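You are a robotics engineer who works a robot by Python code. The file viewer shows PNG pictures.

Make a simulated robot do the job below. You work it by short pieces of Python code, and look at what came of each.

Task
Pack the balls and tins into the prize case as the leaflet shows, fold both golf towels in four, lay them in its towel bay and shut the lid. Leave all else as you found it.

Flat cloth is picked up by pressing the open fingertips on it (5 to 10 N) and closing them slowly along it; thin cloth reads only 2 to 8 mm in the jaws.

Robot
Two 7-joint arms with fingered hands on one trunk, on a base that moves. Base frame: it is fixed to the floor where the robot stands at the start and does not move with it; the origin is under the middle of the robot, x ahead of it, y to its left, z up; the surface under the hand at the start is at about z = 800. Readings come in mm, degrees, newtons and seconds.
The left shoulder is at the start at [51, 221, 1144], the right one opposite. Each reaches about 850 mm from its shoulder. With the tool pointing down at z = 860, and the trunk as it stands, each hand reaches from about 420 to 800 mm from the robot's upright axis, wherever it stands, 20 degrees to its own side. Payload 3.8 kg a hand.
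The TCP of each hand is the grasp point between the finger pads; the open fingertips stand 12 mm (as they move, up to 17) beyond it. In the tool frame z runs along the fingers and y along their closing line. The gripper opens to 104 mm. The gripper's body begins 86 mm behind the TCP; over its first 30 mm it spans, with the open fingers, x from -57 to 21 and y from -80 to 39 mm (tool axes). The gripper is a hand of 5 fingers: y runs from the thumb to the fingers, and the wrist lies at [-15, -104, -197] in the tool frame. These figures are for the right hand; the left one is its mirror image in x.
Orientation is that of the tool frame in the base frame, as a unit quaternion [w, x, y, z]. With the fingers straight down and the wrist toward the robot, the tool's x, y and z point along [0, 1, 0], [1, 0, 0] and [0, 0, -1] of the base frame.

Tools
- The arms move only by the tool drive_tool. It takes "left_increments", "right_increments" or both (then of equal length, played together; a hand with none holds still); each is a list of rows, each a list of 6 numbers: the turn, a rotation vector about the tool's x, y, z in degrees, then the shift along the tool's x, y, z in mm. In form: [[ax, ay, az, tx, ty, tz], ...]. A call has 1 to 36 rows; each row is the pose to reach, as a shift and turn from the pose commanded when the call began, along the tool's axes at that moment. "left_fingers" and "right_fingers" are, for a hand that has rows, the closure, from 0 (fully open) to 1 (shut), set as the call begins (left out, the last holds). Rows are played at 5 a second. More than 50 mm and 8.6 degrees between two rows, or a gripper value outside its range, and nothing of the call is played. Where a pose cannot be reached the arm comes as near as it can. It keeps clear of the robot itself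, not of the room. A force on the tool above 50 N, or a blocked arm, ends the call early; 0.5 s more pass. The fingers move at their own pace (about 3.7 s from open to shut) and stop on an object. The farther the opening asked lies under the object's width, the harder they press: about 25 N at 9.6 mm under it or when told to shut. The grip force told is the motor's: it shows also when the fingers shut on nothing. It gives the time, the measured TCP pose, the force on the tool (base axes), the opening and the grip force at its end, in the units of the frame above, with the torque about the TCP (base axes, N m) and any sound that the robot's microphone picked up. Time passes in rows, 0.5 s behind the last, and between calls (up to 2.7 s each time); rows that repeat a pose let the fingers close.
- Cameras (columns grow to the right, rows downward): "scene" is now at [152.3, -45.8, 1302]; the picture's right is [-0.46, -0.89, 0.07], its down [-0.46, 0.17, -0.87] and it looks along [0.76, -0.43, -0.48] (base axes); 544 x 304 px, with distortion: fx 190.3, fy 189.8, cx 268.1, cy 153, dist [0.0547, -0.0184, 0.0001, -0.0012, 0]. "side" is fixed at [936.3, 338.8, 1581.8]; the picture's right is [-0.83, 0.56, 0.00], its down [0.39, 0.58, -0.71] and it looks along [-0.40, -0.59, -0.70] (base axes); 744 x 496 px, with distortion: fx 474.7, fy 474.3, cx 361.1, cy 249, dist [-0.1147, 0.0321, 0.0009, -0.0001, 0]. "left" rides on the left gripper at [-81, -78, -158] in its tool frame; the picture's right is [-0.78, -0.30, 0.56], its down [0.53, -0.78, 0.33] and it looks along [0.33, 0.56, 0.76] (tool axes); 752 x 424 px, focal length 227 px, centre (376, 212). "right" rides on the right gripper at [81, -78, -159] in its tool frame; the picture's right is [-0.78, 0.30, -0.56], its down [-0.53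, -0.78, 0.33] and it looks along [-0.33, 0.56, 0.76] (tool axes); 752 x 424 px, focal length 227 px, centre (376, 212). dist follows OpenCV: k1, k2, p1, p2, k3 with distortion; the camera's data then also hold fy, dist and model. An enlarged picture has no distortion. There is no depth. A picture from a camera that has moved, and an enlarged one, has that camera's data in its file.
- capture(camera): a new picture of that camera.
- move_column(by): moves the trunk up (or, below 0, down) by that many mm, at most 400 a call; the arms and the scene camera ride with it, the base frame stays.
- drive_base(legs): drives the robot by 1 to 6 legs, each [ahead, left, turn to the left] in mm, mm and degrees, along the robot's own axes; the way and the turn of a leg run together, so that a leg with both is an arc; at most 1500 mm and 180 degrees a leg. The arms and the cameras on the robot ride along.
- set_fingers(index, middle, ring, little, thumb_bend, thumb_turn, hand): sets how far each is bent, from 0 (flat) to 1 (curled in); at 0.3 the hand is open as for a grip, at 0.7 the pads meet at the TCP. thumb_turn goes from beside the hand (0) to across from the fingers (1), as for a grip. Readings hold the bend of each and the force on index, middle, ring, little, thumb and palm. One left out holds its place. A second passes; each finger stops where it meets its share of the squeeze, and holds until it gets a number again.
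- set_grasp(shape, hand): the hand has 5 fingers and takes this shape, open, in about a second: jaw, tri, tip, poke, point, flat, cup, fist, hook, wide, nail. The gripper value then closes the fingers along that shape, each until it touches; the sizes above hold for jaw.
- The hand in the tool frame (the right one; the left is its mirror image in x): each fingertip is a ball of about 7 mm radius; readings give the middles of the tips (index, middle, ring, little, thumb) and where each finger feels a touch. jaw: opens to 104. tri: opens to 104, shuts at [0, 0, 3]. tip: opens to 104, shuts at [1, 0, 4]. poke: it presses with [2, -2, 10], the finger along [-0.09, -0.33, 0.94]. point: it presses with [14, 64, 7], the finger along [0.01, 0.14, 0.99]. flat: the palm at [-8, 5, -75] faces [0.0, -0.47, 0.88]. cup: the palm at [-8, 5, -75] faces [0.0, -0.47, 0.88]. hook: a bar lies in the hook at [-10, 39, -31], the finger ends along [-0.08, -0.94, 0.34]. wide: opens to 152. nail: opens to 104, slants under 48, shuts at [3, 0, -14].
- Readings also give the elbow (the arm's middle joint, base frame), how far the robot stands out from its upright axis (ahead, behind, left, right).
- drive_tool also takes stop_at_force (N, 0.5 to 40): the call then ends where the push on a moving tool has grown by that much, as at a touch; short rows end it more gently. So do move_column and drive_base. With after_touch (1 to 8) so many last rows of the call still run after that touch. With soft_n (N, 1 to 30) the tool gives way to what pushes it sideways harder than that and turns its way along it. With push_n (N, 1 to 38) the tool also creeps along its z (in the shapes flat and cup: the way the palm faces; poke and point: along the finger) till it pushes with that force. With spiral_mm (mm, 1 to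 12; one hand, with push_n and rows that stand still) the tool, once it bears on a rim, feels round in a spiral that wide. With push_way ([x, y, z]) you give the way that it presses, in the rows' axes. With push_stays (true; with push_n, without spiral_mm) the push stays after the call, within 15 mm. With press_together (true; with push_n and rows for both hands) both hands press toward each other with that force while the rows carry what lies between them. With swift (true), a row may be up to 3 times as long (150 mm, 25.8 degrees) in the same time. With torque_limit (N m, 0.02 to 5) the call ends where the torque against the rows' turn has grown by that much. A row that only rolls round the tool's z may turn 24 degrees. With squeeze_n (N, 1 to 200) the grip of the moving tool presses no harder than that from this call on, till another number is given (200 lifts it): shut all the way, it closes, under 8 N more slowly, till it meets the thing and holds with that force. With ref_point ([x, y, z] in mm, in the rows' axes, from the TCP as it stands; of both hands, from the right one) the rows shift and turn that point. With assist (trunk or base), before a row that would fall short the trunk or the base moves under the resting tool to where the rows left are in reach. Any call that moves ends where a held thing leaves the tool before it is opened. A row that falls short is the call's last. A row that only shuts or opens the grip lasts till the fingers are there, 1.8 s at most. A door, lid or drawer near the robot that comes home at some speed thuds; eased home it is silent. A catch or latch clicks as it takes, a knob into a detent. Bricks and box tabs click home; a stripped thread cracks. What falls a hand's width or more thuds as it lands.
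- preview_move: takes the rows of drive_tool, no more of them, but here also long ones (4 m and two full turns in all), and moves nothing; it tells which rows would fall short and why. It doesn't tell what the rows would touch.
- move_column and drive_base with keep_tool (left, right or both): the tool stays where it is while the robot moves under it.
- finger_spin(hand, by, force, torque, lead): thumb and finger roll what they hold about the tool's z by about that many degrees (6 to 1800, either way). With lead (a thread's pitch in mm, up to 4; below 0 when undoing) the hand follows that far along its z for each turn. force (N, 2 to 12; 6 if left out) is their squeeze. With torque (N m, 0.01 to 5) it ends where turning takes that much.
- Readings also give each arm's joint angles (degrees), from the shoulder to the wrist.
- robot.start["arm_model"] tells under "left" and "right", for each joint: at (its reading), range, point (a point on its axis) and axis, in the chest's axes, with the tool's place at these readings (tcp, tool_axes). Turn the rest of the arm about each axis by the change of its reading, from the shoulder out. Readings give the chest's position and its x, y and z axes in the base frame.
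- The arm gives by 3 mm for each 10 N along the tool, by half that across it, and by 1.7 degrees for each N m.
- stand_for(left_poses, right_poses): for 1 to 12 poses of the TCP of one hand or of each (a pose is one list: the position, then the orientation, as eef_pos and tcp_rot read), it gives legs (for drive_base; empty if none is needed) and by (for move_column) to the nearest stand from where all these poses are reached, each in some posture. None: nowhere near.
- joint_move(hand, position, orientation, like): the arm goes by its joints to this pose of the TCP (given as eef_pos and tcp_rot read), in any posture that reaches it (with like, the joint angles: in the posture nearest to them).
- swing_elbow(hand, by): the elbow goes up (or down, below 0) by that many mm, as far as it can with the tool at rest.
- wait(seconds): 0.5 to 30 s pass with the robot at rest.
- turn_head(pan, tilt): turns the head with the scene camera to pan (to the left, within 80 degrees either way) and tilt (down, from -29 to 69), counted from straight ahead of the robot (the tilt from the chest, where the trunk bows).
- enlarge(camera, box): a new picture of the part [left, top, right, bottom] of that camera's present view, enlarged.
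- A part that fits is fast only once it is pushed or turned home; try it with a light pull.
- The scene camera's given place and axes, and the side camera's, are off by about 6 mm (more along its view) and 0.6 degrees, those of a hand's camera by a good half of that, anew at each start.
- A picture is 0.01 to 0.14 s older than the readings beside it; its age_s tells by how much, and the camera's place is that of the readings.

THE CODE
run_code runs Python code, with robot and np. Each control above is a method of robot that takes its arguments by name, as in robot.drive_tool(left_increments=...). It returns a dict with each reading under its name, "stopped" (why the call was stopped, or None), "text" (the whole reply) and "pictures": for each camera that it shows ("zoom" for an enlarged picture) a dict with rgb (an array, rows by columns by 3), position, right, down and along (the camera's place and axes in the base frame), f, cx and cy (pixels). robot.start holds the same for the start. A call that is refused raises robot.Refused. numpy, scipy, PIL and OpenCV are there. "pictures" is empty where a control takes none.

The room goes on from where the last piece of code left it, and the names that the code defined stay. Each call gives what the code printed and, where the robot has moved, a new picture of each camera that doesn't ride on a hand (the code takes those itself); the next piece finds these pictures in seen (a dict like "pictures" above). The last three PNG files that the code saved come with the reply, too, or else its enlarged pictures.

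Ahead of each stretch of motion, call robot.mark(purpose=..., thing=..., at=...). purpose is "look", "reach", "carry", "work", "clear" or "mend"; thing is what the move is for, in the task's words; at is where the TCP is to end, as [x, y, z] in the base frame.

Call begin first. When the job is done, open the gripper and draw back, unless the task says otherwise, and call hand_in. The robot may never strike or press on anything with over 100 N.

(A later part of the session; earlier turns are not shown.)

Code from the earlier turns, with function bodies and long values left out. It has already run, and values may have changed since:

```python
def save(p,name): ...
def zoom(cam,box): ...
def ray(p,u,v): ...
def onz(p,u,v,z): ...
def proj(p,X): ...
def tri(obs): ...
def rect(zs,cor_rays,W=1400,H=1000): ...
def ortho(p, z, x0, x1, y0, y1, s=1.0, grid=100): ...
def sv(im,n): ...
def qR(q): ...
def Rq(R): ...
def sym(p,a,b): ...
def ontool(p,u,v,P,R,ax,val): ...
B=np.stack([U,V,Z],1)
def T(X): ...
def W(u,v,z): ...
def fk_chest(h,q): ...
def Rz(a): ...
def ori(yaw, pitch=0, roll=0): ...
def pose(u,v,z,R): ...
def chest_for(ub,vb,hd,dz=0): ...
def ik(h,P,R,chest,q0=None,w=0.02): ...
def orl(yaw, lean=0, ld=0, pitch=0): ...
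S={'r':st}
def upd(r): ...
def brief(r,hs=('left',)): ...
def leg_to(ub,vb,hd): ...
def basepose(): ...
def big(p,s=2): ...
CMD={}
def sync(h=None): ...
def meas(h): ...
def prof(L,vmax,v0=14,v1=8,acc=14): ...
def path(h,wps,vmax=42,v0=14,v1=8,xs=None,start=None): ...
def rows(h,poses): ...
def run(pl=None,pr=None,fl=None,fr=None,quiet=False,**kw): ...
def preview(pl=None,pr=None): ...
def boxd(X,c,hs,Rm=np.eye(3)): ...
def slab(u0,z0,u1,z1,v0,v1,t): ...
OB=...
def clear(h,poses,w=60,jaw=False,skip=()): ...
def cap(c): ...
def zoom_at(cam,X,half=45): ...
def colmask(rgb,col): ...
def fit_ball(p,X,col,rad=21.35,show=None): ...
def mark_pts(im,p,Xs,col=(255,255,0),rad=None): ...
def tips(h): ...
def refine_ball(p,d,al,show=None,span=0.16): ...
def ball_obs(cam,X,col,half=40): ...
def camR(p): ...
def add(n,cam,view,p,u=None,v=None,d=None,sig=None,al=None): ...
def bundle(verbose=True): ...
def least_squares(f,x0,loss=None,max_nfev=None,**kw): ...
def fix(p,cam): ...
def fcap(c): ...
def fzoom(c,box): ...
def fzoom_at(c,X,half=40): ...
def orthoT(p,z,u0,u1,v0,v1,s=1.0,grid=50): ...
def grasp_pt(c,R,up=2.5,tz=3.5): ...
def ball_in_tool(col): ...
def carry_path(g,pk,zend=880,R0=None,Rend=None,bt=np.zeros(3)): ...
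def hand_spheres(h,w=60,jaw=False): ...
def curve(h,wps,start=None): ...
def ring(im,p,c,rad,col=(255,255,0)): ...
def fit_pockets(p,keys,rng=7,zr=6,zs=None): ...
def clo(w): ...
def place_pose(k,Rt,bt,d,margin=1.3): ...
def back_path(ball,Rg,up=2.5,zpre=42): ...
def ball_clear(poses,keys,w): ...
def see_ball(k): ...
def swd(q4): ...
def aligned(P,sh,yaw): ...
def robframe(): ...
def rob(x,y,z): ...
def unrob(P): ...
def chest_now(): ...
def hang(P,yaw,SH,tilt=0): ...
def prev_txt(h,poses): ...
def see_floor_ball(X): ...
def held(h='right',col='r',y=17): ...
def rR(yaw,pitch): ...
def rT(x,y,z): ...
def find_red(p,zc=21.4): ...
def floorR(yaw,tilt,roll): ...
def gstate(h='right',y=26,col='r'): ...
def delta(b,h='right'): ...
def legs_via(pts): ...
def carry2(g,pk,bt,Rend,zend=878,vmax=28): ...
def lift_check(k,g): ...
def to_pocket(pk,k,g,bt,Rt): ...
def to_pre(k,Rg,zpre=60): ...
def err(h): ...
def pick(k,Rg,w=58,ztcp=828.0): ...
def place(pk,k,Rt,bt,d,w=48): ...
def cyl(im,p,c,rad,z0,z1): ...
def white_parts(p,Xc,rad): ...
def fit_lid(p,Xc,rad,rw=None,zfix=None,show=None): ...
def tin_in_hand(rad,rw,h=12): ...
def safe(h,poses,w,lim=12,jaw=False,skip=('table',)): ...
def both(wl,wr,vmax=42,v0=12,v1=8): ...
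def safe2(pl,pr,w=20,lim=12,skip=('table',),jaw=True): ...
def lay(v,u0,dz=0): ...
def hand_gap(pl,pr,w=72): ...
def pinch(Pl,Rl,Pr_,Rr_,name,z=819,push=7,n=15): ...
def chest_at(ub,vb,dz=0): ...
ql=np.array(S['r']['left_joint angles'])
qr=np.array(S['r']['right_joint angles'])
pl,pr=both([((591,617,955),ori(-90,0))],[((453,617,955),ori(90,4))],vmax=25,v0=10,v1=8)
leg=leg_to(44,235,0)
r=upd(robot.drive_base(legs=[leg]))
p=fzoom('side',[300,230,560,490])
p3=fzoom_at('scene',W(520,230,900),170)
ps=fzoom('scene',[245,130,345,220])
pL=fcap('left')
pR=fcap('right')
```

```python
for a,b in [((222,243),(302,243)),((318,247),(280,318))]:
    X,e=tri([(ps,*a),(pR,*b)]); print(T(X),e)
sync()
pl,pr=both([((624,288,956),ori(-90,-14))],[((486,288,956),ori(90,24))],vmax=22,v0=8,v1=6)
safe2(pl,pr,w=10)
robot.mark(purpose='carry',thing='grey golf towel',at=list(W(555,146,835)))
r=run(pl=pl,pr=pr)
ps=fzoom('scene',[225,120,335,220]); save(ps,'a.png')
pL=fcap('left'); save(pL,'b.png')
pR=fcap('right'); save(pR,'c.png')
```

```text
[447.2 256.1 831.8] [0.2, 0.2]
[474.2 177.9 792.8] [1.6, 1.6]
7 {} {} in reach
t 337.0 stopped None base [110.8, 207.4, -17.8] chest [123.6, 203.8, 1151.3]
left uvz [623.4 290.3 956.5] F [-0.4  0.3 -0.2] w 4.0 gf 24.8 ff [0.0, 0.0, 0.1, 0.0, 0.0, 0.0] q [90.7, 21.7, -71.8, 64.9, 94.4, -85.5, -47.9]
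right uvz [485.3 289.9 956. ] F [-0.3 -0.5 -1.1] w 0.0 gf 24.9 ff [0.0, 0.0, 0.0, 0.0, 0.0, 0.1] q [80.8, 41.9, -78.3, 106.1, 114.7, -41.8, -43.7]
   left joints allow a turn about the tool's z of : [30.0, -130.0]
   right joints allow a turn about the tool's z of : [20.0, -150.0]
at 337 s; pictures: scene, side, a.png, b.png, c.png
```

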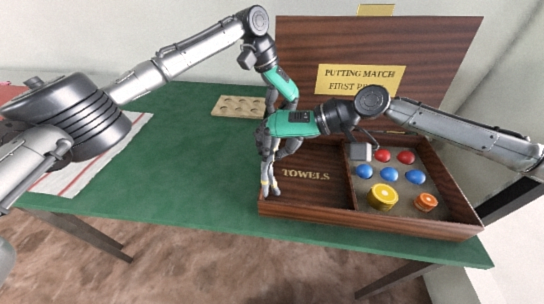

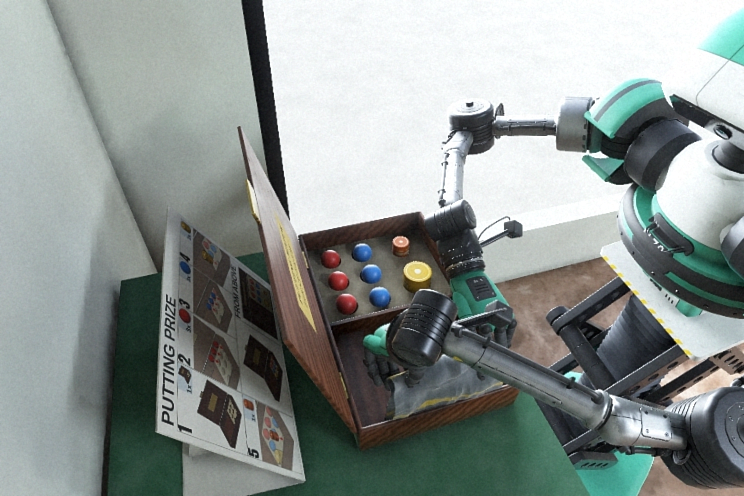

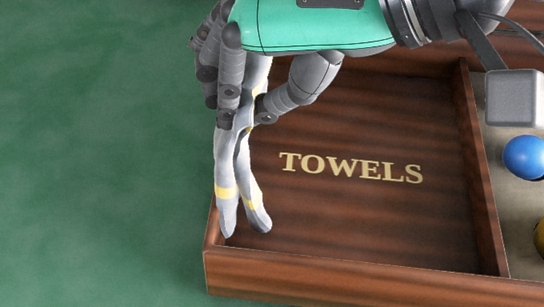

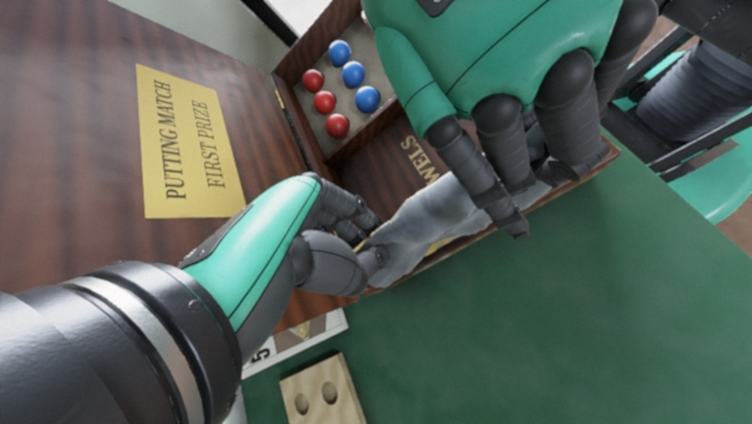

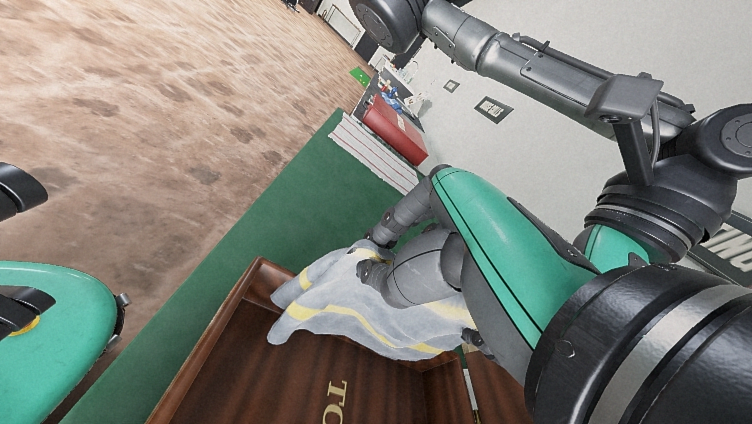

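```python
for a,b in [((225,237),(276,303)),((265,233),(272,343))]:
    X,e=tri([(ps,*a),(pR,*b)]); print(T(X),e)
for px in ((330,336),(395,359),(440,355)):
    for v in (270,290):
        d=B.T@ray(pR,*px); o=T(np.array(pR['position'])); print(px,v,np.round(o+d*(v-o[1])/d[1]))
```

```text
[459.4 298.3 820.8] [0.6, 0.6]
[474.2 264.6 810.3] [0.5, 0.5]
(330, 336) 270 [515. 270. 853.]
(330, 336) 290 [534. 290. 816.]
(395, 359) 270 [597. 270. 861.]
(395, 359) 290 [631. 290. 825.]
(440, 355) 270 [625. 270. 903.]
(440, 355) 290 [663. 290. 873.]
at 337 s; pictures: none, as the robot has not moved
```

```python
sync()
pl,pr=both([((624,252,944),ori(-90,-14)),((624,196,896),ori(-90,-12)),((624,148,836),ori(-90,-8))],[((486,252,944),ori(90,24)),((486,196,896),ori(90,24)),((486,148,836),ori(90,24))],vmax=17,v0=8,v1=5)
safe2(pl,pr,w=10,lim=10)
robot.mark(purpose='carry',thing='grey golf towel',at=list(W(555,148,836)))
r=run(pl=pl,pr=pr)
ps=fzoom('scene',[255,130,375,220]); save(ps,'a.png')
p=fzoom('side',[300,260,540,460]); save(p,'b.png')
pL=fcap('left'); save(pL,'c.png')
```

```text
12 {'lid': (26.3, 11, 20), 'wallB': (21.1, 11, 20), 'divider': (15.7, 11, 11), 'balls': (23.6, 11, 11)} {'wallF': (34.1, 11, 8), 'divider': (21.4, 11, 16), 'tinY': (35.7, 11, 1)} in reach
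t 342.8 stopped None base [110.8, 207.4, -17.8] chest [123.5, 203.8, 1151.5]
left uvz [624.  148.4 835.3] F [-0.1  0.2  0. ] w 4.0 gf 24.9 ff [0.0, 0.0, 0.0, 0.1, 0.0, 0.0] q [81.4, -0.2, -75.1, 43.6, 90.3, -69.0, -52.6]
right uvz [486.  147.5 836.5] F [-0.4 -0.6 -0.9] w 0.0 gf 24.7 ff [0.0, 0.0, 0.0, 0.1, 0.0, 0.0] q [62.1, 57.6, -73.5, 100.2, 129.3, -48.8, -78.0]
   left joints allow a turn about the tool's z of : [10.0, -130.0]
   right joints allow a turn about the tool's z of : [30.0, -130.0]
at 343 s; pictures: scene, side, a.png, b.png, c.png
```

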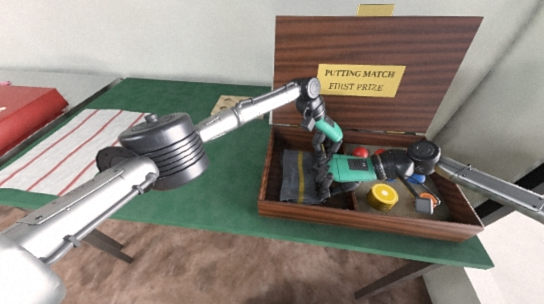

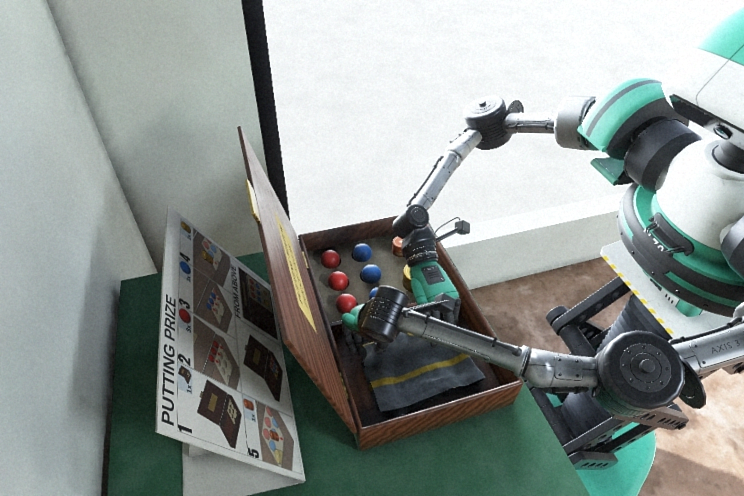

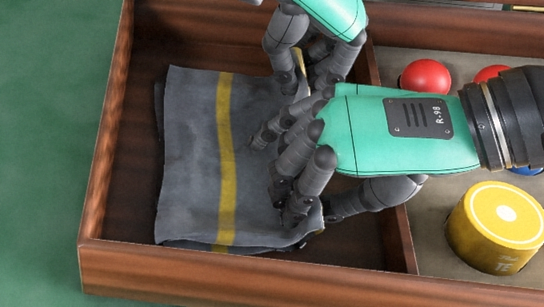

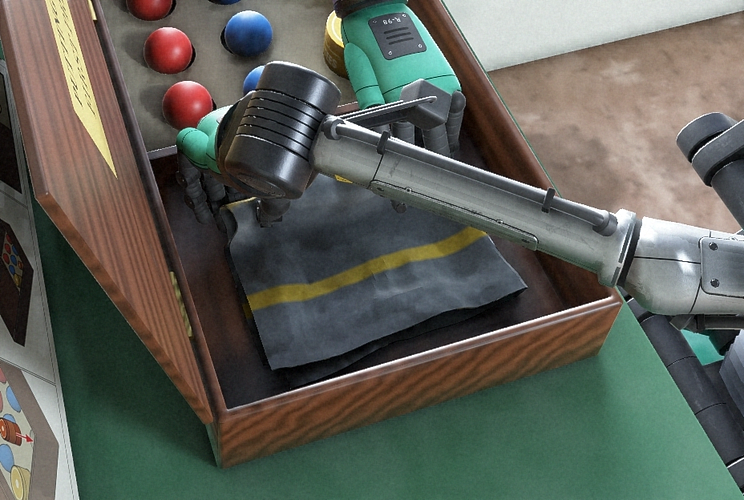

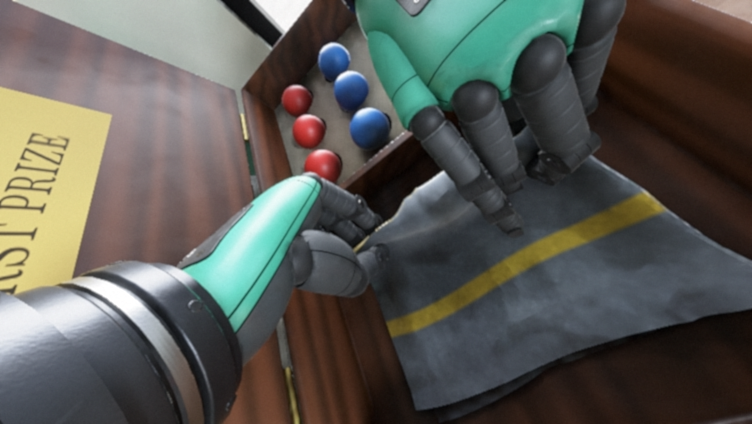

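```python
sync()
robot.mark(purpose='clear',thing='grey golf towel',at=list(W(555,138,905)))
r=run(pl=[CMD['left']]*3,pr=[CMD['right']]*3,fl=clo(26),fr=clo(26),quiet=True)
print(r['left_gripper_width'],r['right_gripper_width'])
pl,pr=both([((624,141,857),ori(-90,-7)),((620,134,905),ori(-86,-4))],[((486,140,857),ori(90,23)),((488,130,905),ori(86,18))],vmax=16,v0=6,v1=12)
safe2(pl,pr,w=26,lim=9)
r=run(pl=pl,pr=pr)
ps=fzoom('scene',[255,130,375,220]); save(ps,'a.png')
p=fzoom('side',[300,260,540,460]); save(p,'b.png')
pR=fcap('right'); save(pR,'c.png')
```

```text
24.8 27.3
5 {'lid': (27.3, 0, 20), 'wallB': (23.4, 0, 20), 'divider': (17.5, 0, 11), 'balls': (19.5, 0, 11)} {'wallF': (36.0, 0, 9), 'divider': (24.1, 0, 16)} in reach
t 345.8 stopped None base [110.8, 207.4, -17.8] chest [123.7, 203.6, 1151.1]
left uvz [620.1 133.7 905.3] F [ 0.2  0.2 -0.4] w 24.8 gf 0.1 ff [0.0, 0.0, 0.1, 0.1, 0.0, 0.0] q [86.0, 3.6, -73.4, 52.6, 92.5, -69.9, -42.5]
right uvz [488.4 130.2 904.9] F [-0.2 -0.5 -1. ] w 27.3 gf 0.0 ff [0.0, 0.0, 0.0, 0.1, 0.0, 0.1] q [73.1, 63.9, -74.8, 109.6, 122.5, -49.4, -60.0]
   left joints allow a turn about the tool's z of : [20.0, -130.0]
   right joints allow a turn about the tool's z of : [30.0, -140.0]
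at 346 s; pictures: scene, side, a.png, b.png, c.png
```

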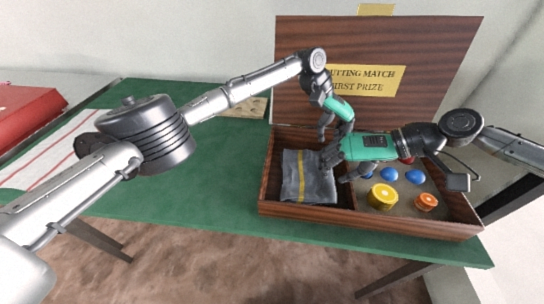

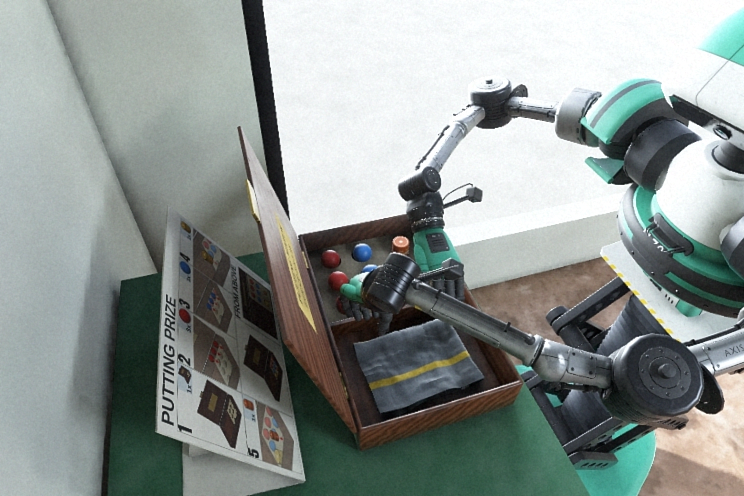

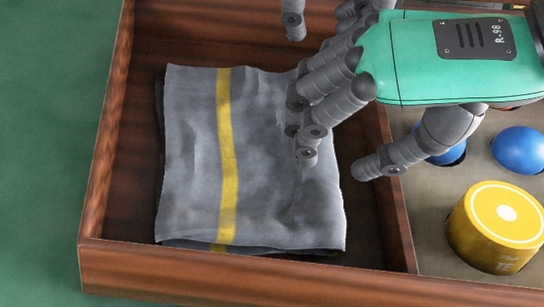

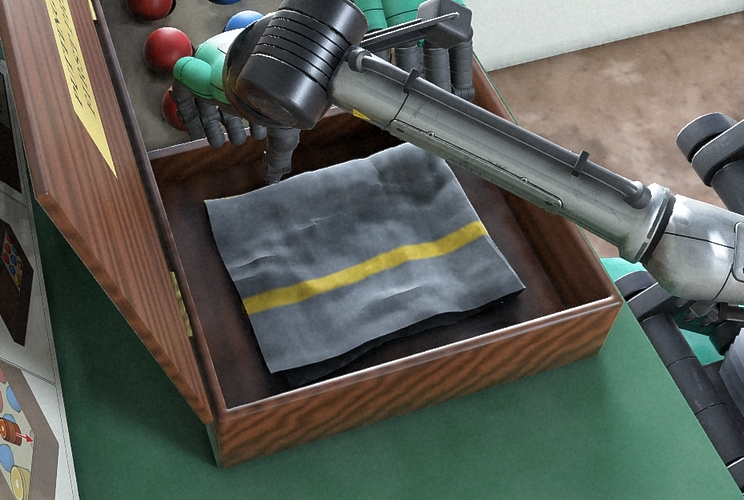

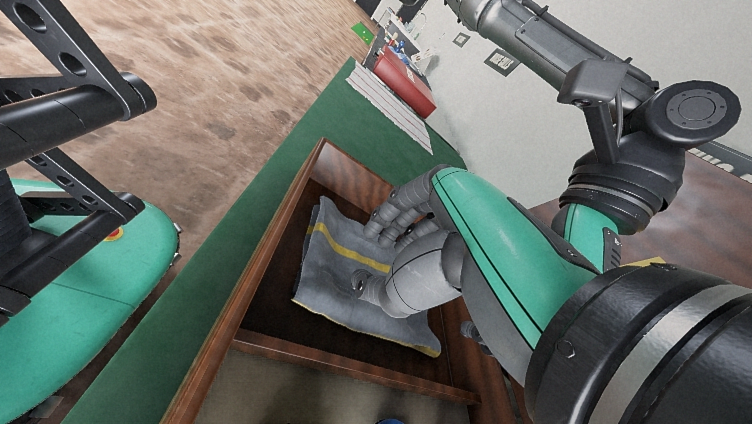

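```python
sync()
wl=[((612,200,950),ori(-62)),((604,361,965),ori(0))]
wr=[((492,110,945),ori(68,10)),((525,98,965),ori(36,3)),((604,101,965),ori(0))]
pl,pr=both(wl,wr,vmax=42,v0=14,v1=10)
print(hand_gap(pl,pr))
safe2(pl,pr,w=72,lim=15)
robot.mark(purpose='reach',thing='white golf towel',at=list(W(606,970,835)))
r=run(pl=pl,pr=pr,fl=clo(72),fr=clo(72))
p=fzoom('side',[300,260,540,460]); save(p,'b.png')
```

```text
(np.float64(34.0), (np.int64(6), np.int64(6)))
15 {} {} in reach
t 349.2 stopped None base [110.8, 207.4, -17.8] chest [123.6, 203.9, 1151.9]
left uvz [603.8 362.  964.3] F [-0.3  0.5 -0.1] w 73.8 gf 0.0 ff [0.0, 0.0, 0.0, 0.1, 0.0, 0.1] q [87.6, 46.8, -75.3, 108.7, 53.0, -79.9, 61.3]
right uvz [603.7 101.3 964.7] F [-0.4 -0.7 -0.6] w 72.2 gf 0.1 ff [0.1, 0.0, 0.0, 0.0, 0.1, 0.0] q [92.8, 47.2, -81.2, 108.2, 55.8, -77.6, 62.6]
   left joints allow a turn about the tool's z of : [150.0, -150.0]
   right joints allow a turn about the tool's z of : [150.0, -150.0]
at 349 s; pictures: scene, side, b.png
```

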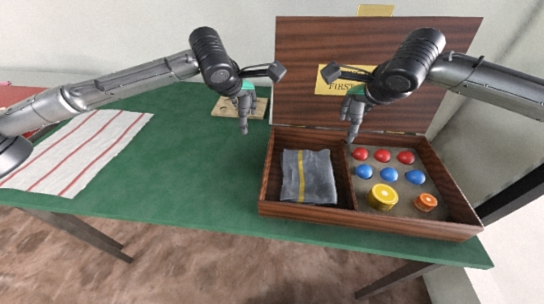

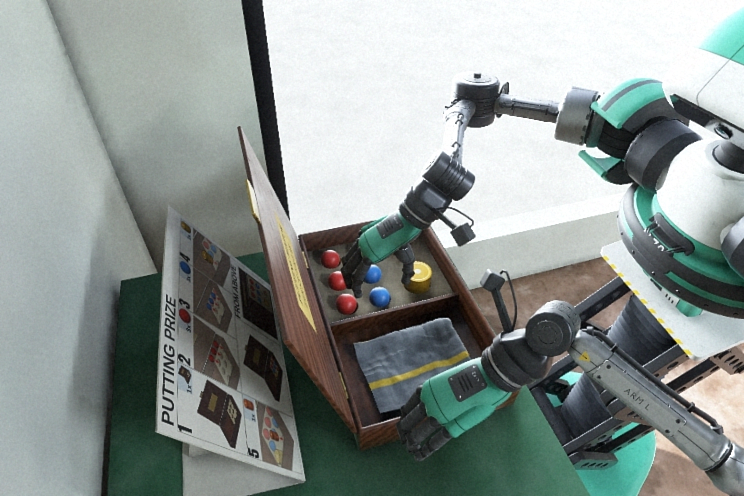

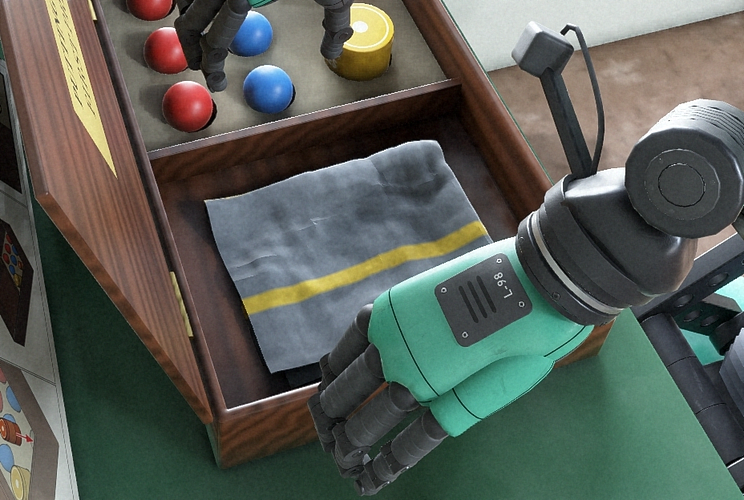

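```python
leg=leg_to(10,972,0); print(leg)
robot.mark(purpose='reach',thing='white golf towel',at=list(W(606,970,835)))
r=upd(robot.drive_base(legs=[leg])); sync(); brief(r,('left','right')); print(basepose())
ps=fzoom('scene',[190,70,420,240]); 
sv(orthoT(ps,803,340,880,740,1260,1.6,50),'a.png')
pL=fcap('left'); pR=fcap('right')
sv(orthoT(pL,803,340,880,740,1260,1.6,50),'b.png'); sv(orthoT(pR,803,340,880,740,1260,1.6,50),'c.png')
```

```text
[-32.0947304664809, 740.6573241553683, 0.0]
t 353.8 stopped None base [308.8, 924.8, -17.7] chest [319.4, 921.6, 1151.7]
left uvz [ 570.6 1106.   964.1] F [-0.1  0.4 -0.1] w 73.8 gf 0.0 ff [0.0, 0.0, 0.2, 0.0, 0.1, 0.0] q [87.5, 46.7, -75.4, 108.6, 52.9, -79.9, 61.2]
right uvz [570.9 845.7 964.6] F [-0.7 -0.8 -0.4] w 72.2 gf 0.0 ff [0.0, 0.1, 0.1, 0.1, 0.0, 0.1] q [92.8, 47.3, -81.2, 108.3, 55.8, -77.5, 62.5]
(np.float64(11.31053844889237), np.float64(974.9279725805369), np.float64(0.10000000000000142))
at 354 s; pictures: scene, side, a.png, b.png, c.png
```

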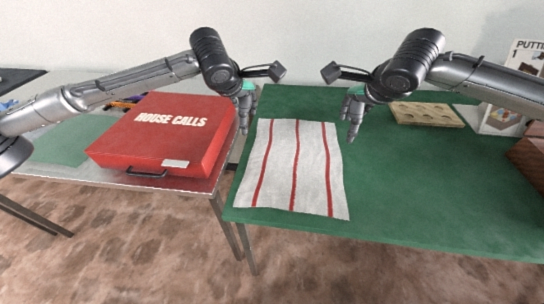

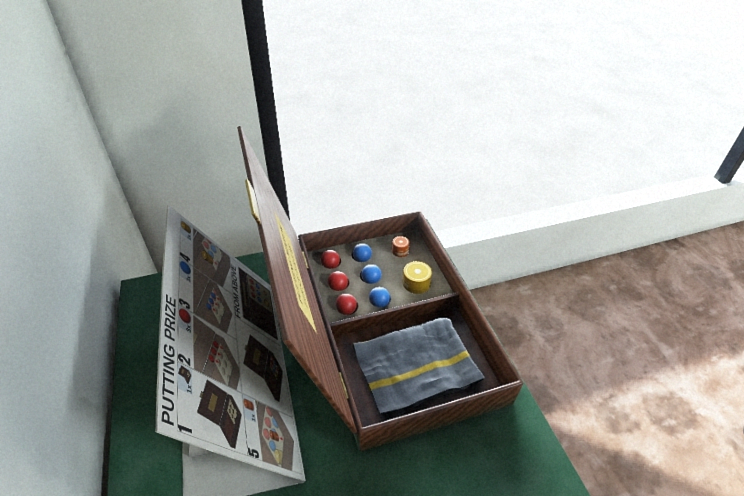

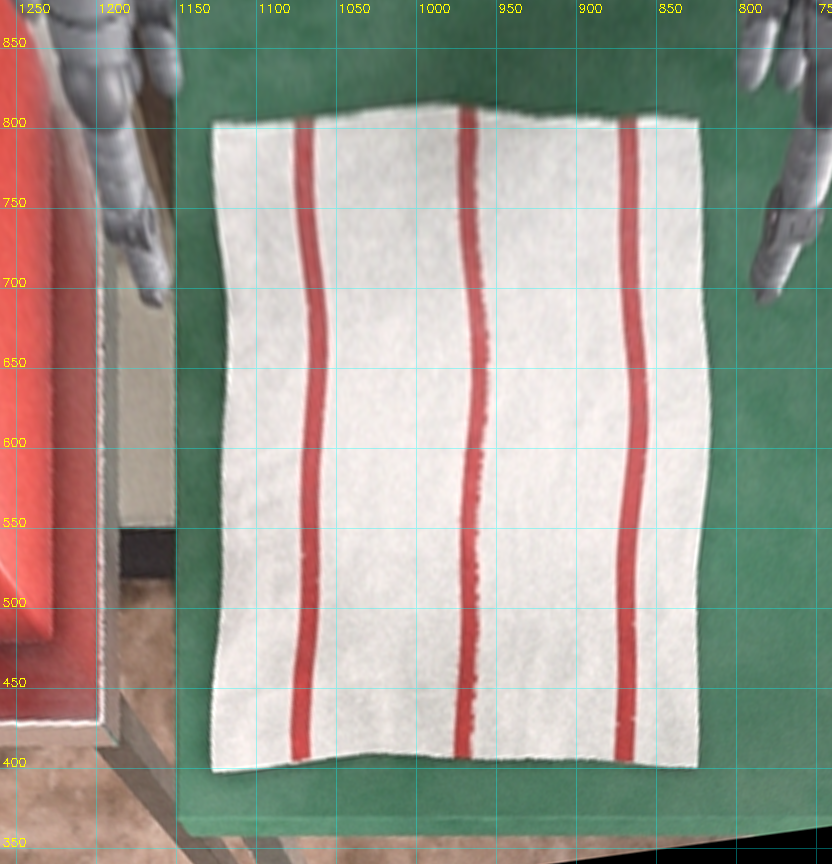

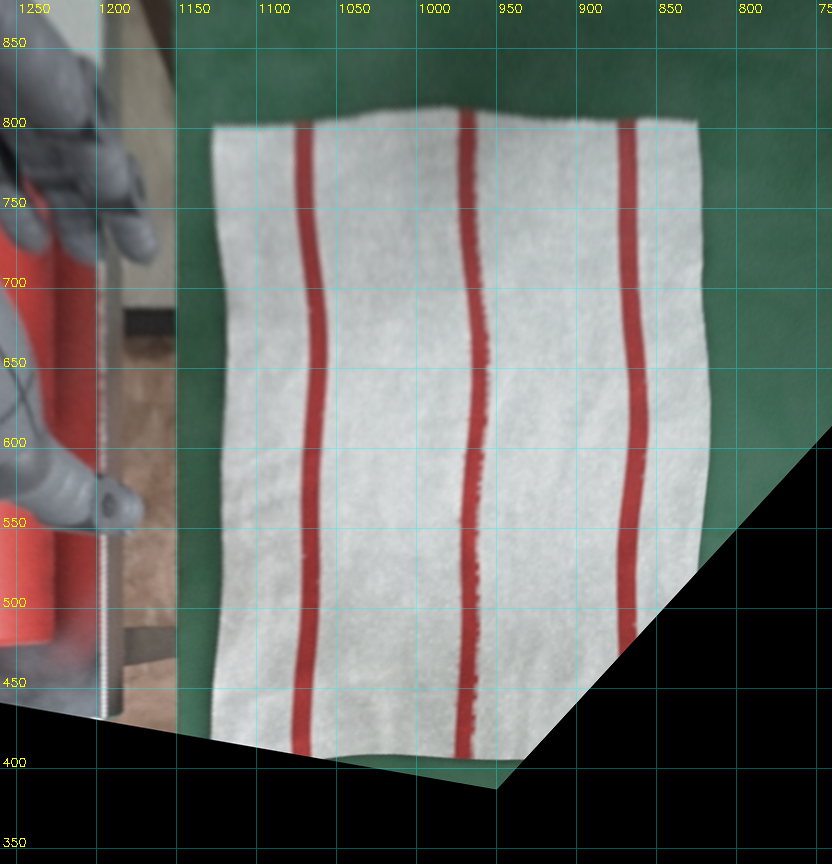

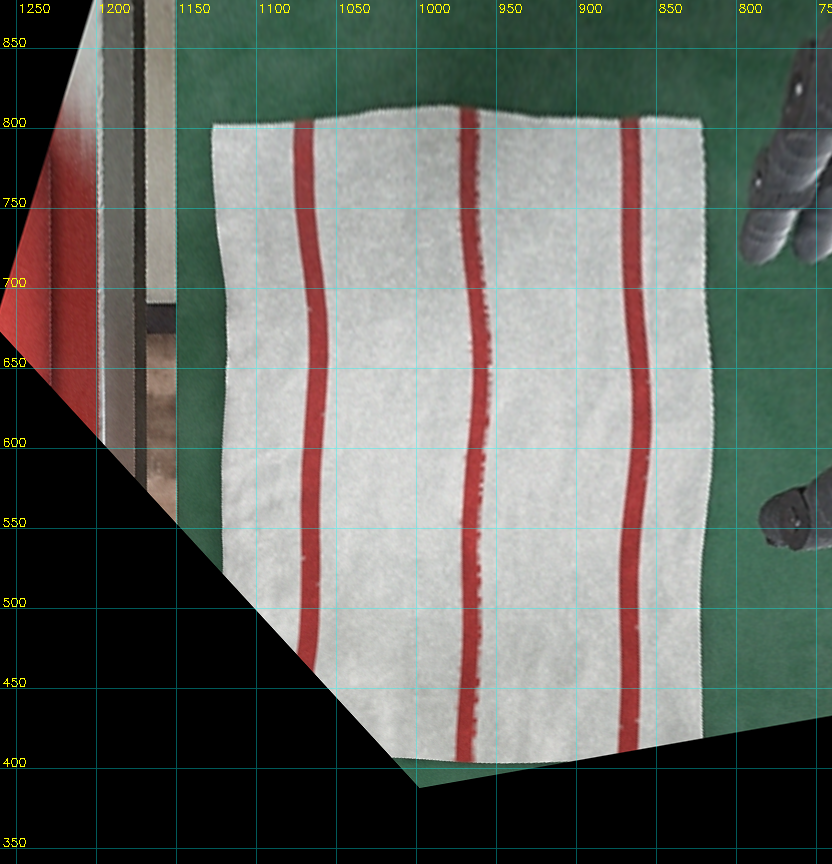

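```python
OB['redcase']=([650,1450,866],[180,222,66])
R0=ori(0)
pl,pr=both([((598,1098,880),R0),((604,1097,835),R0)],[((598,841,880),R0),((604,840,835),R0)],vmax=30,v0=12,v1=8)
safe2(pl,pr,w=72)
robot.mark(purpose='reach',thing='white golf towel',at=list(W(604,968,835)))
r=run(pl=pl,pr=pr)
print(err('left'),err('right'))
pinch((604,1097),R0,(604,840),R0,'white golf towel, first fold')
pL=fcap('left'); pR=fcap('right'); save(pL,'b.png'); save(pR,'c.png')
ps=fzoom('scene',[190,70,420,240]); sv(orthoT(ps,803,340,880,740,1260,1.6,50),'a.png')
```

```text
6 {} {} in reach
t 355.9 stopped None base [308.9, 925.0, -17.7] chest [319.8, 922.7, 1150.8]
left uvz [ 604.  1097.6  834.9] F [-0.3  0.3 -0.2] w 73.8 gf 0.1 ff [0.1, 0.1, 0.0, 0.1, 0.0, 0.0] q [77.6, 40.4, -82.3, 96.0, 41.2, -66.2, 63.5]
right uvz [603.7 841.1 835.3] F [-0.6 -0.5 -0.2] w 72.2 gf 0.0 ff [0.0, 0.0, 0.1, 0.1, 0.0, 0.0] q [82.0, 42.9, -87.8, 96.7, 44.1, -63.2, 64.4]
   left joints allow a turn about the tool's z of : [120.0, -110.0]
   right joints allow a turn about the tool's z of : [120.0, -120.0]
[ 0.  -0.6  0.1] [ 0.3 -1.1 -0.3]
left resync, off by [ 0.2  0.5 -5.5]
right resync, off by [ 0.4  1.  -5.9]
t 358.1 stopped None base [308.9, 925.0, -17.7] chest [318.0, 923.2, 1151.0]
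left uvz [ 604.2 1096.9  813.6] F [-0.5  1.1  6.6] w 73.8 gf 0.0 ff [0.1, 0.1, 0.0, 0.0, 0.1, 0.0] q [75.3, 39.5, -82.9, 94.2, 38.4, -64.0, 64.5]
right uvz [604.7 839.9 810.8] F [-0.6 -1.2  7.6] w 72.2 gf 0.0 ff [0.0, 0.1, 0.0, 0.0, 0.0, 0.0] q [79.4, 42.0, -88.4, 94.5, 41.2, -60.7, 65.3]
   left_mean force : [0.07, 0.67, 3.17]
   right_mean force : [-0.38, -0.54, 2.81]
   left joints allow a turn about the tool's z of : [110.0, -110.0]
   right joints allow a turn about the tool's z of : [110.0, -110.0]
left resync, off by [-1.1 -1.3  0.6]
right resync, off by [-1.2  1.1  0.4]
t 364.7 stopped None base [308.9, 925.0, -17.7] chest [318.0, 923.1, 1150.9]
left uvz [ 603.1 1095.6  814.2] F [0.  0.  6.5] w 0.0 gf 24.9 ff [0.0, 0.0, 0.1, 0.0, 0.0, 0.0] q [75.4, 39.3, -82.7, 94.2, 38.9, -64.5, 64.1]
right uvz [603.5 840.9 811.2] F [-1.3  0.1  7.1] w 0.0 gf 25.0 ff [0.0, 0.1, 0.0, 0.1, 0.3, 0.0] q [79.3, 42.0, -88.1, 94.6, 41.5, -60.8, 65.1]
   left_mean force : [-0.79, -0.06, 6.96]
   right_mean force : [-1.73, 0.61, 6.82]
   left joints allow a turn about the tool's z of : [120.0, -110.0]
   right joints allow a turn about the tool's z of : [110.0, -110.0]
[[-7.3, 4.6, 5.4], [10.2, 4.8, 4.5], [28.4, -1.1, 0.3], [41.4, 0.8, -11.2], [0.6, -7.9, 3.5]] [[6.1, 0.7, 3.7], [-10.5, 2.8, 3.5], [-28.1, 0.2, -0.5], [-42.8, 0.3, -12.4], [-1.2, -8.6, 2.6]]
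at 365 s; pictures: scene, side, b.png, c.png, a.png
```

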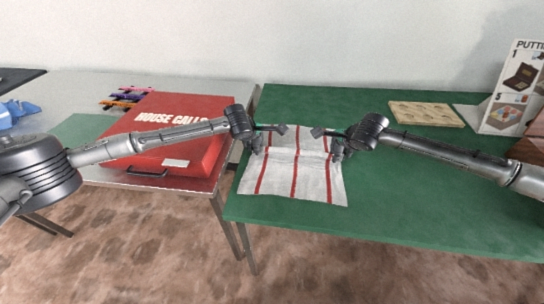

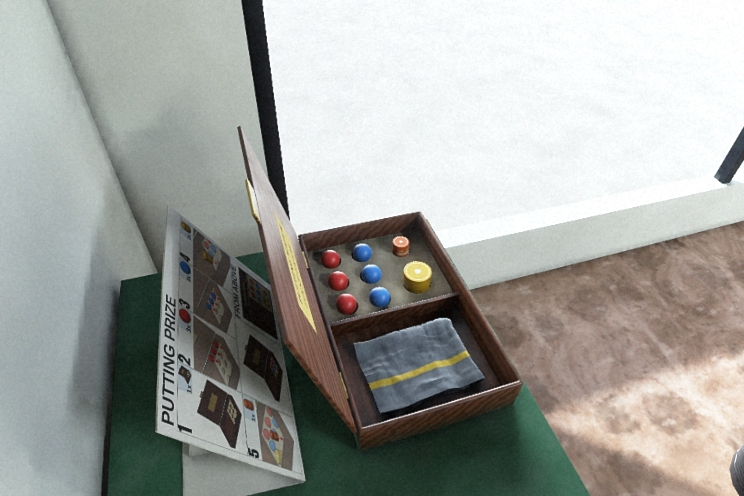

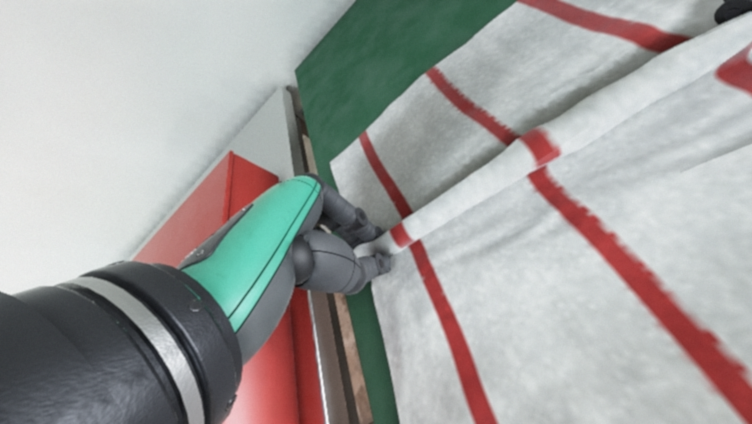

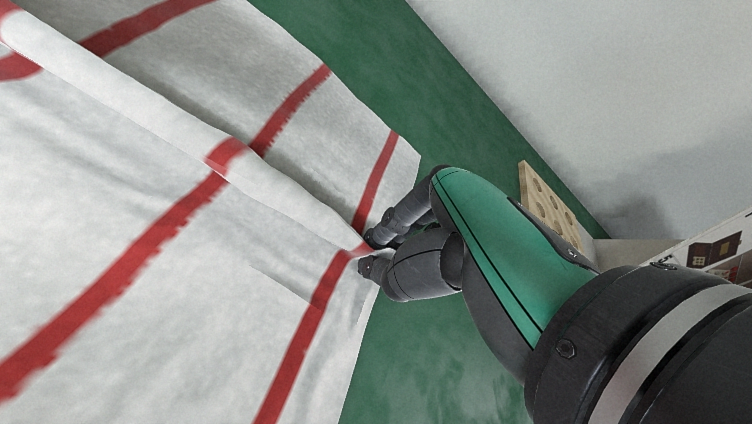

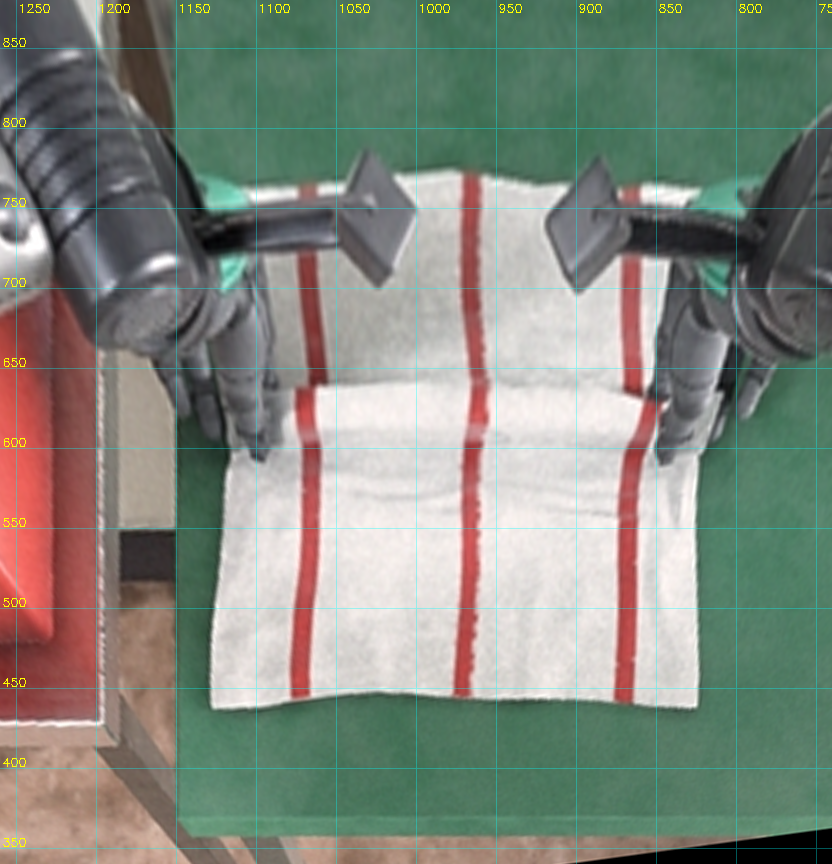

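```python
sync()
vl,vr=1094,839
pl,pr=both([((606,1095,880),R0),((642,vl,1015),R0)],[((606,840,878),R0),((642,vr,1015),R0)],vmax=22,v0=6,v1=8)
safe2(pl,pr,w=10)
robot.mark(purpose='work',thing='white golf towel, first fold',at=list(W(642,967,1010)))
r=run(pl=pl,pr=pr); sync()
ps=fzoom('scene',[200,40,400,200]); save(ps,'a.png')
pL=fcap('left'); pR=fcap('right'); save(pL,'b.png'); save(pR,'c.png')
```

```text
11 {} {} in reach
right resync, off by [ 1.2 -0.4 -5. ]
t 367.3 stopped None base [308.9, 925.0, -17.7] chest [319.4, 922.9, 1151.7]
left uvz [ 643.  1094.6 1010.8] F [ 0.3 -1.9  0.1] w 0.0 gf 25.5 ff [0.0, 0.0, 0.1, 0.0, 0.0, 0.0] q [93.2, 34.8, -73.1, 87.4, 57.0, -80.0, 50.1]
right uvz [ 643.2  838.6 1010. ] F [-0.3  2.  -0.6] w 0.0 gf 24.8 ff [0.1, 0.0, 0.0, 0.0, 0.0, 0.0] q [96.6, 38.3, -78.0, 88.5, 60.1, -77.2, 50.7]
   left joints allow a turn about the tool's z of : [100.0, -90.0]
   right joints allow a turn about the tool's z of : [100.0, -100.0]
at 367 s; pictures: scene, side, a.png, b.png, c.png
```

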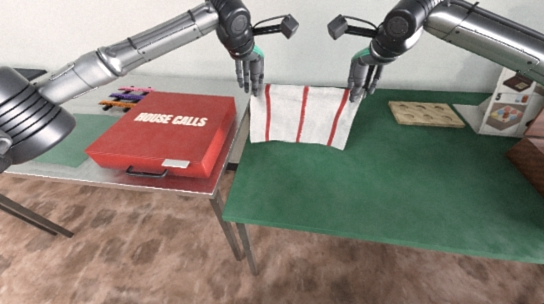

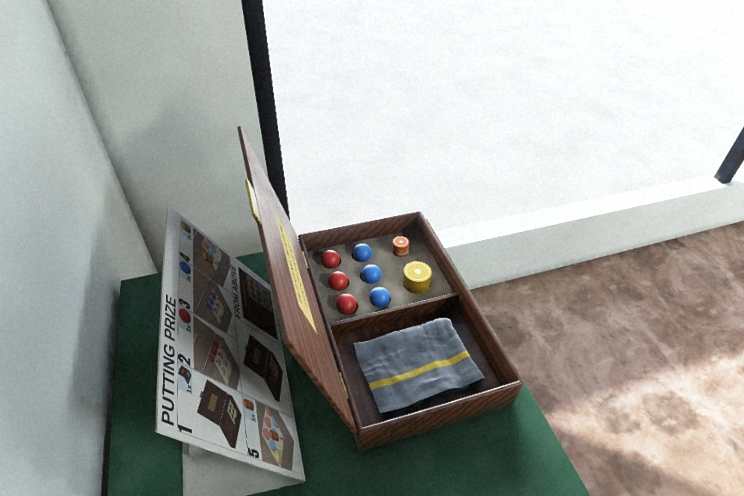

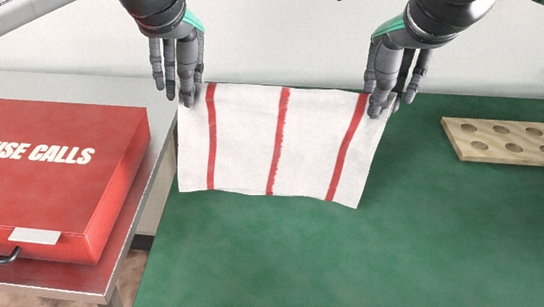

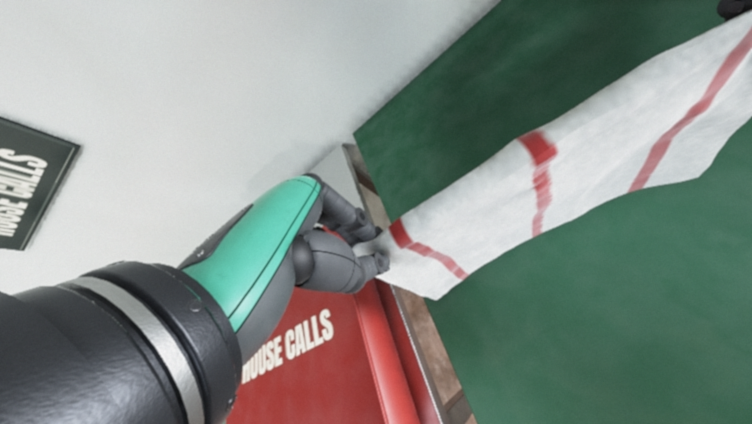

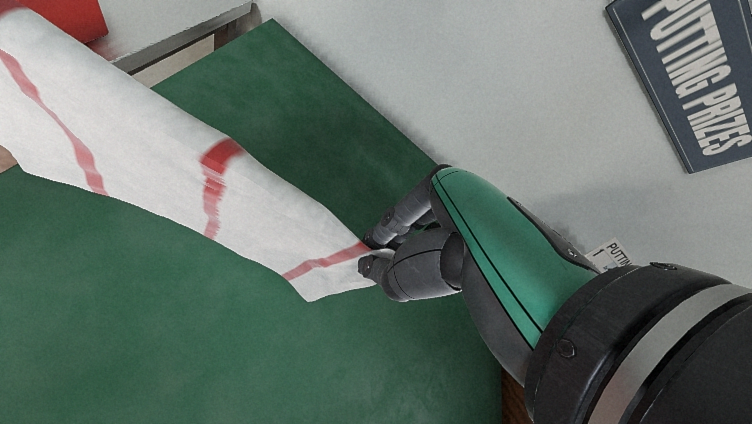

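```python
print(T(tri([(ps,179,191),(pL,435,300)])[0]),T(tri([(ps,356,207),(pR,308,302)])[0]))
sync()
pl,pr=both(lay(1093,642),lay(840,642),vmax=18,v0=8,v1=6)
safe2(pl,pr,w=10)
robot.mark(purpose='work',thing='white golf towel, first fold',at=list(W(452,967,827)))
r=run(pl=pl,pr=pr); sync()
ps=fzoom('scene',[190,90,420,260]); sv(orthoT(ps,805,340,720,740,1260,1.6,50),'a.png')
pL=fcap('left'); pR=fcap('right'); save(pL,'b.png'); save(pR,'c.png')
```

```text
[ 620.6 1119.3  844.2] [614.3 824.  847.8]
16 {} {} in reach
t 372.8 stopped None base [308.9, 925.0, -17.7] chest [319.1, 922.9, 1152.0]
left uvz [ 452.5 1093.1  826.7] F [-0.2 -0.8 -0.1] w 0.0 gf 25.0 ff [0.0, 0.0, 0.1, 0.0, 0.0, 0.0] q [56.4, 54.1, -100.4, 130.9, -37.3, -83.0, 102.9]
right uvz [452.3 839.2 826.7] F [ 0.8  1.1 -1.3] w 0.0 gf 25.3 ff [0.1, 0.0, 0.0, 0.1, 0.0, 0.0] q [59.3, 58.8, -103.6, 132.3, -37.9, -80.4, 106.2]
   left joints allow a turn about the tool's z of : [100.0, -120.0]
   right joints allow a turn about the tool's z of : [130.0, -100.0]
at 373 s; pictures: scene, side, a.png, b.png, c.png
```

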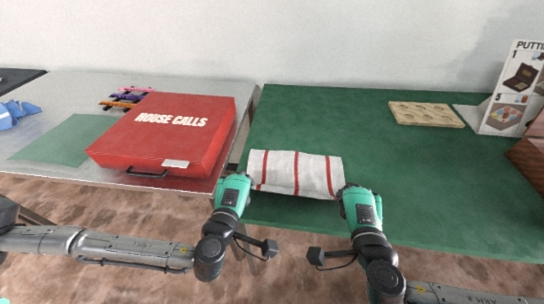

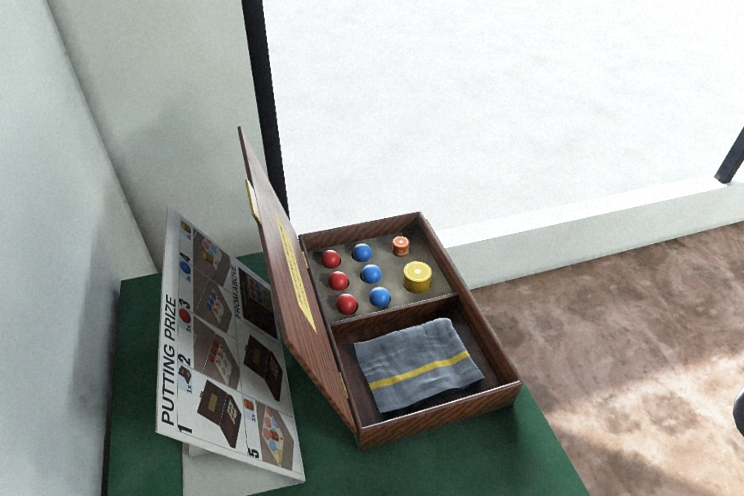

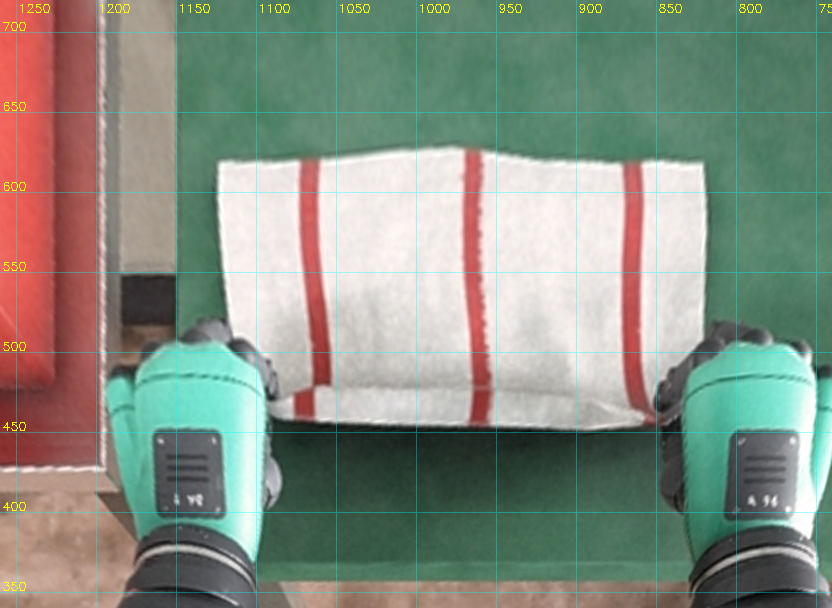

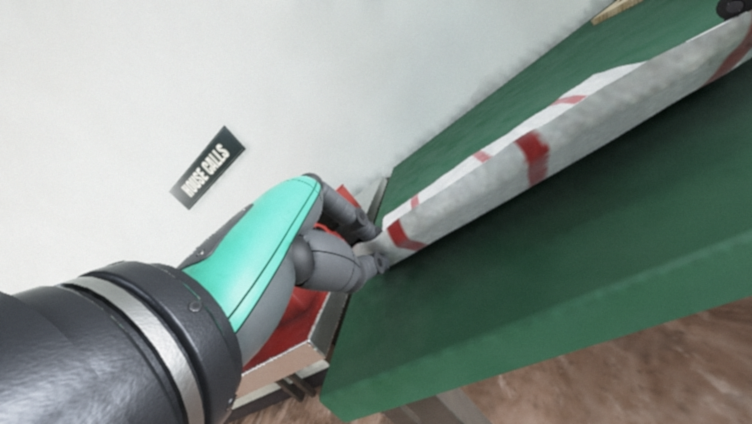

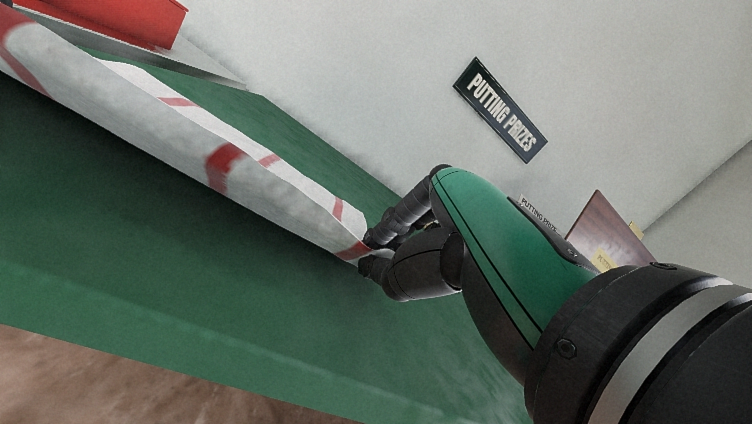

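```python
sync()
robot.mark(purpose='clear',thing='white golf towel',at=list(W(470,967,900)))
r=run(pl=[CMD['left']]*3,pr=[CMD['right']]*3,fl=clo(26),fr=clo(26),quiet=True)
print(r['left_gripper_width'],r['right_gripper_width'])
pl,pr=both([((451,1131,831),ori(0,39)),((462,1138,862),ori(0,32)),((490,1128,905),ori(-6,20))],[((451,800,831),ori(0,39)),((458,793,862),ori(0,32)),((475,803,905),ori(6,20))],vmax=24,v0=8,v1=12)
safe2(pl,pr,w=26,lim=15)
r=run(pl=pl,pr=pr); sync()
ps=fzoom('scene',[190,90,420,260]); sv(orthoT(ps,805,340,720,740,1260,1.6,50),'a.png')
pL=fcap('left'); pR=fcap('right'); sv(orthoT(pL,805,340,720,740,1260,1.6,50),'b.png'); sv(orthoT(pR,805,340,720,740,1260,1.6,50),'c.png')
```

```text
27.3 26.0
8 {'redcase': (34.6, 4, 20)} {} in reach
t 376.3 stopped None base [308.9, 925.0, -17.7] chest [319.5, 922.8, 1150.8]
left uvz [ 489.3 1128.6  904.5] F [-0.2  0.8 -0.1] w 27.3 gf 0.1 ff [0.0, 0.0, 0.0, 0.1, 0.0, 0.1] q [76.6, 68.0, -87.2, 137.4, 15.7, -65.1, 80.0]
right uvz [474.7 803.6 905.3] F [ 0.1 -0.2 -0.9] w 26.0 gf 0.0 ff [0.0, 0.0, 0.0, 0.0, 0.0, 0.1] q [81.5, 74.2, -93.2, 140.9, 14.9, -62.4, 81.5]
   left joints allow a turn about the tool's z of : [240.0, -90.0]
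   right joints allow a turn about the tool's z of : [90.0, -40.0]
at 376 s; pictures: scene, side, a.png, b.png, c.png
```

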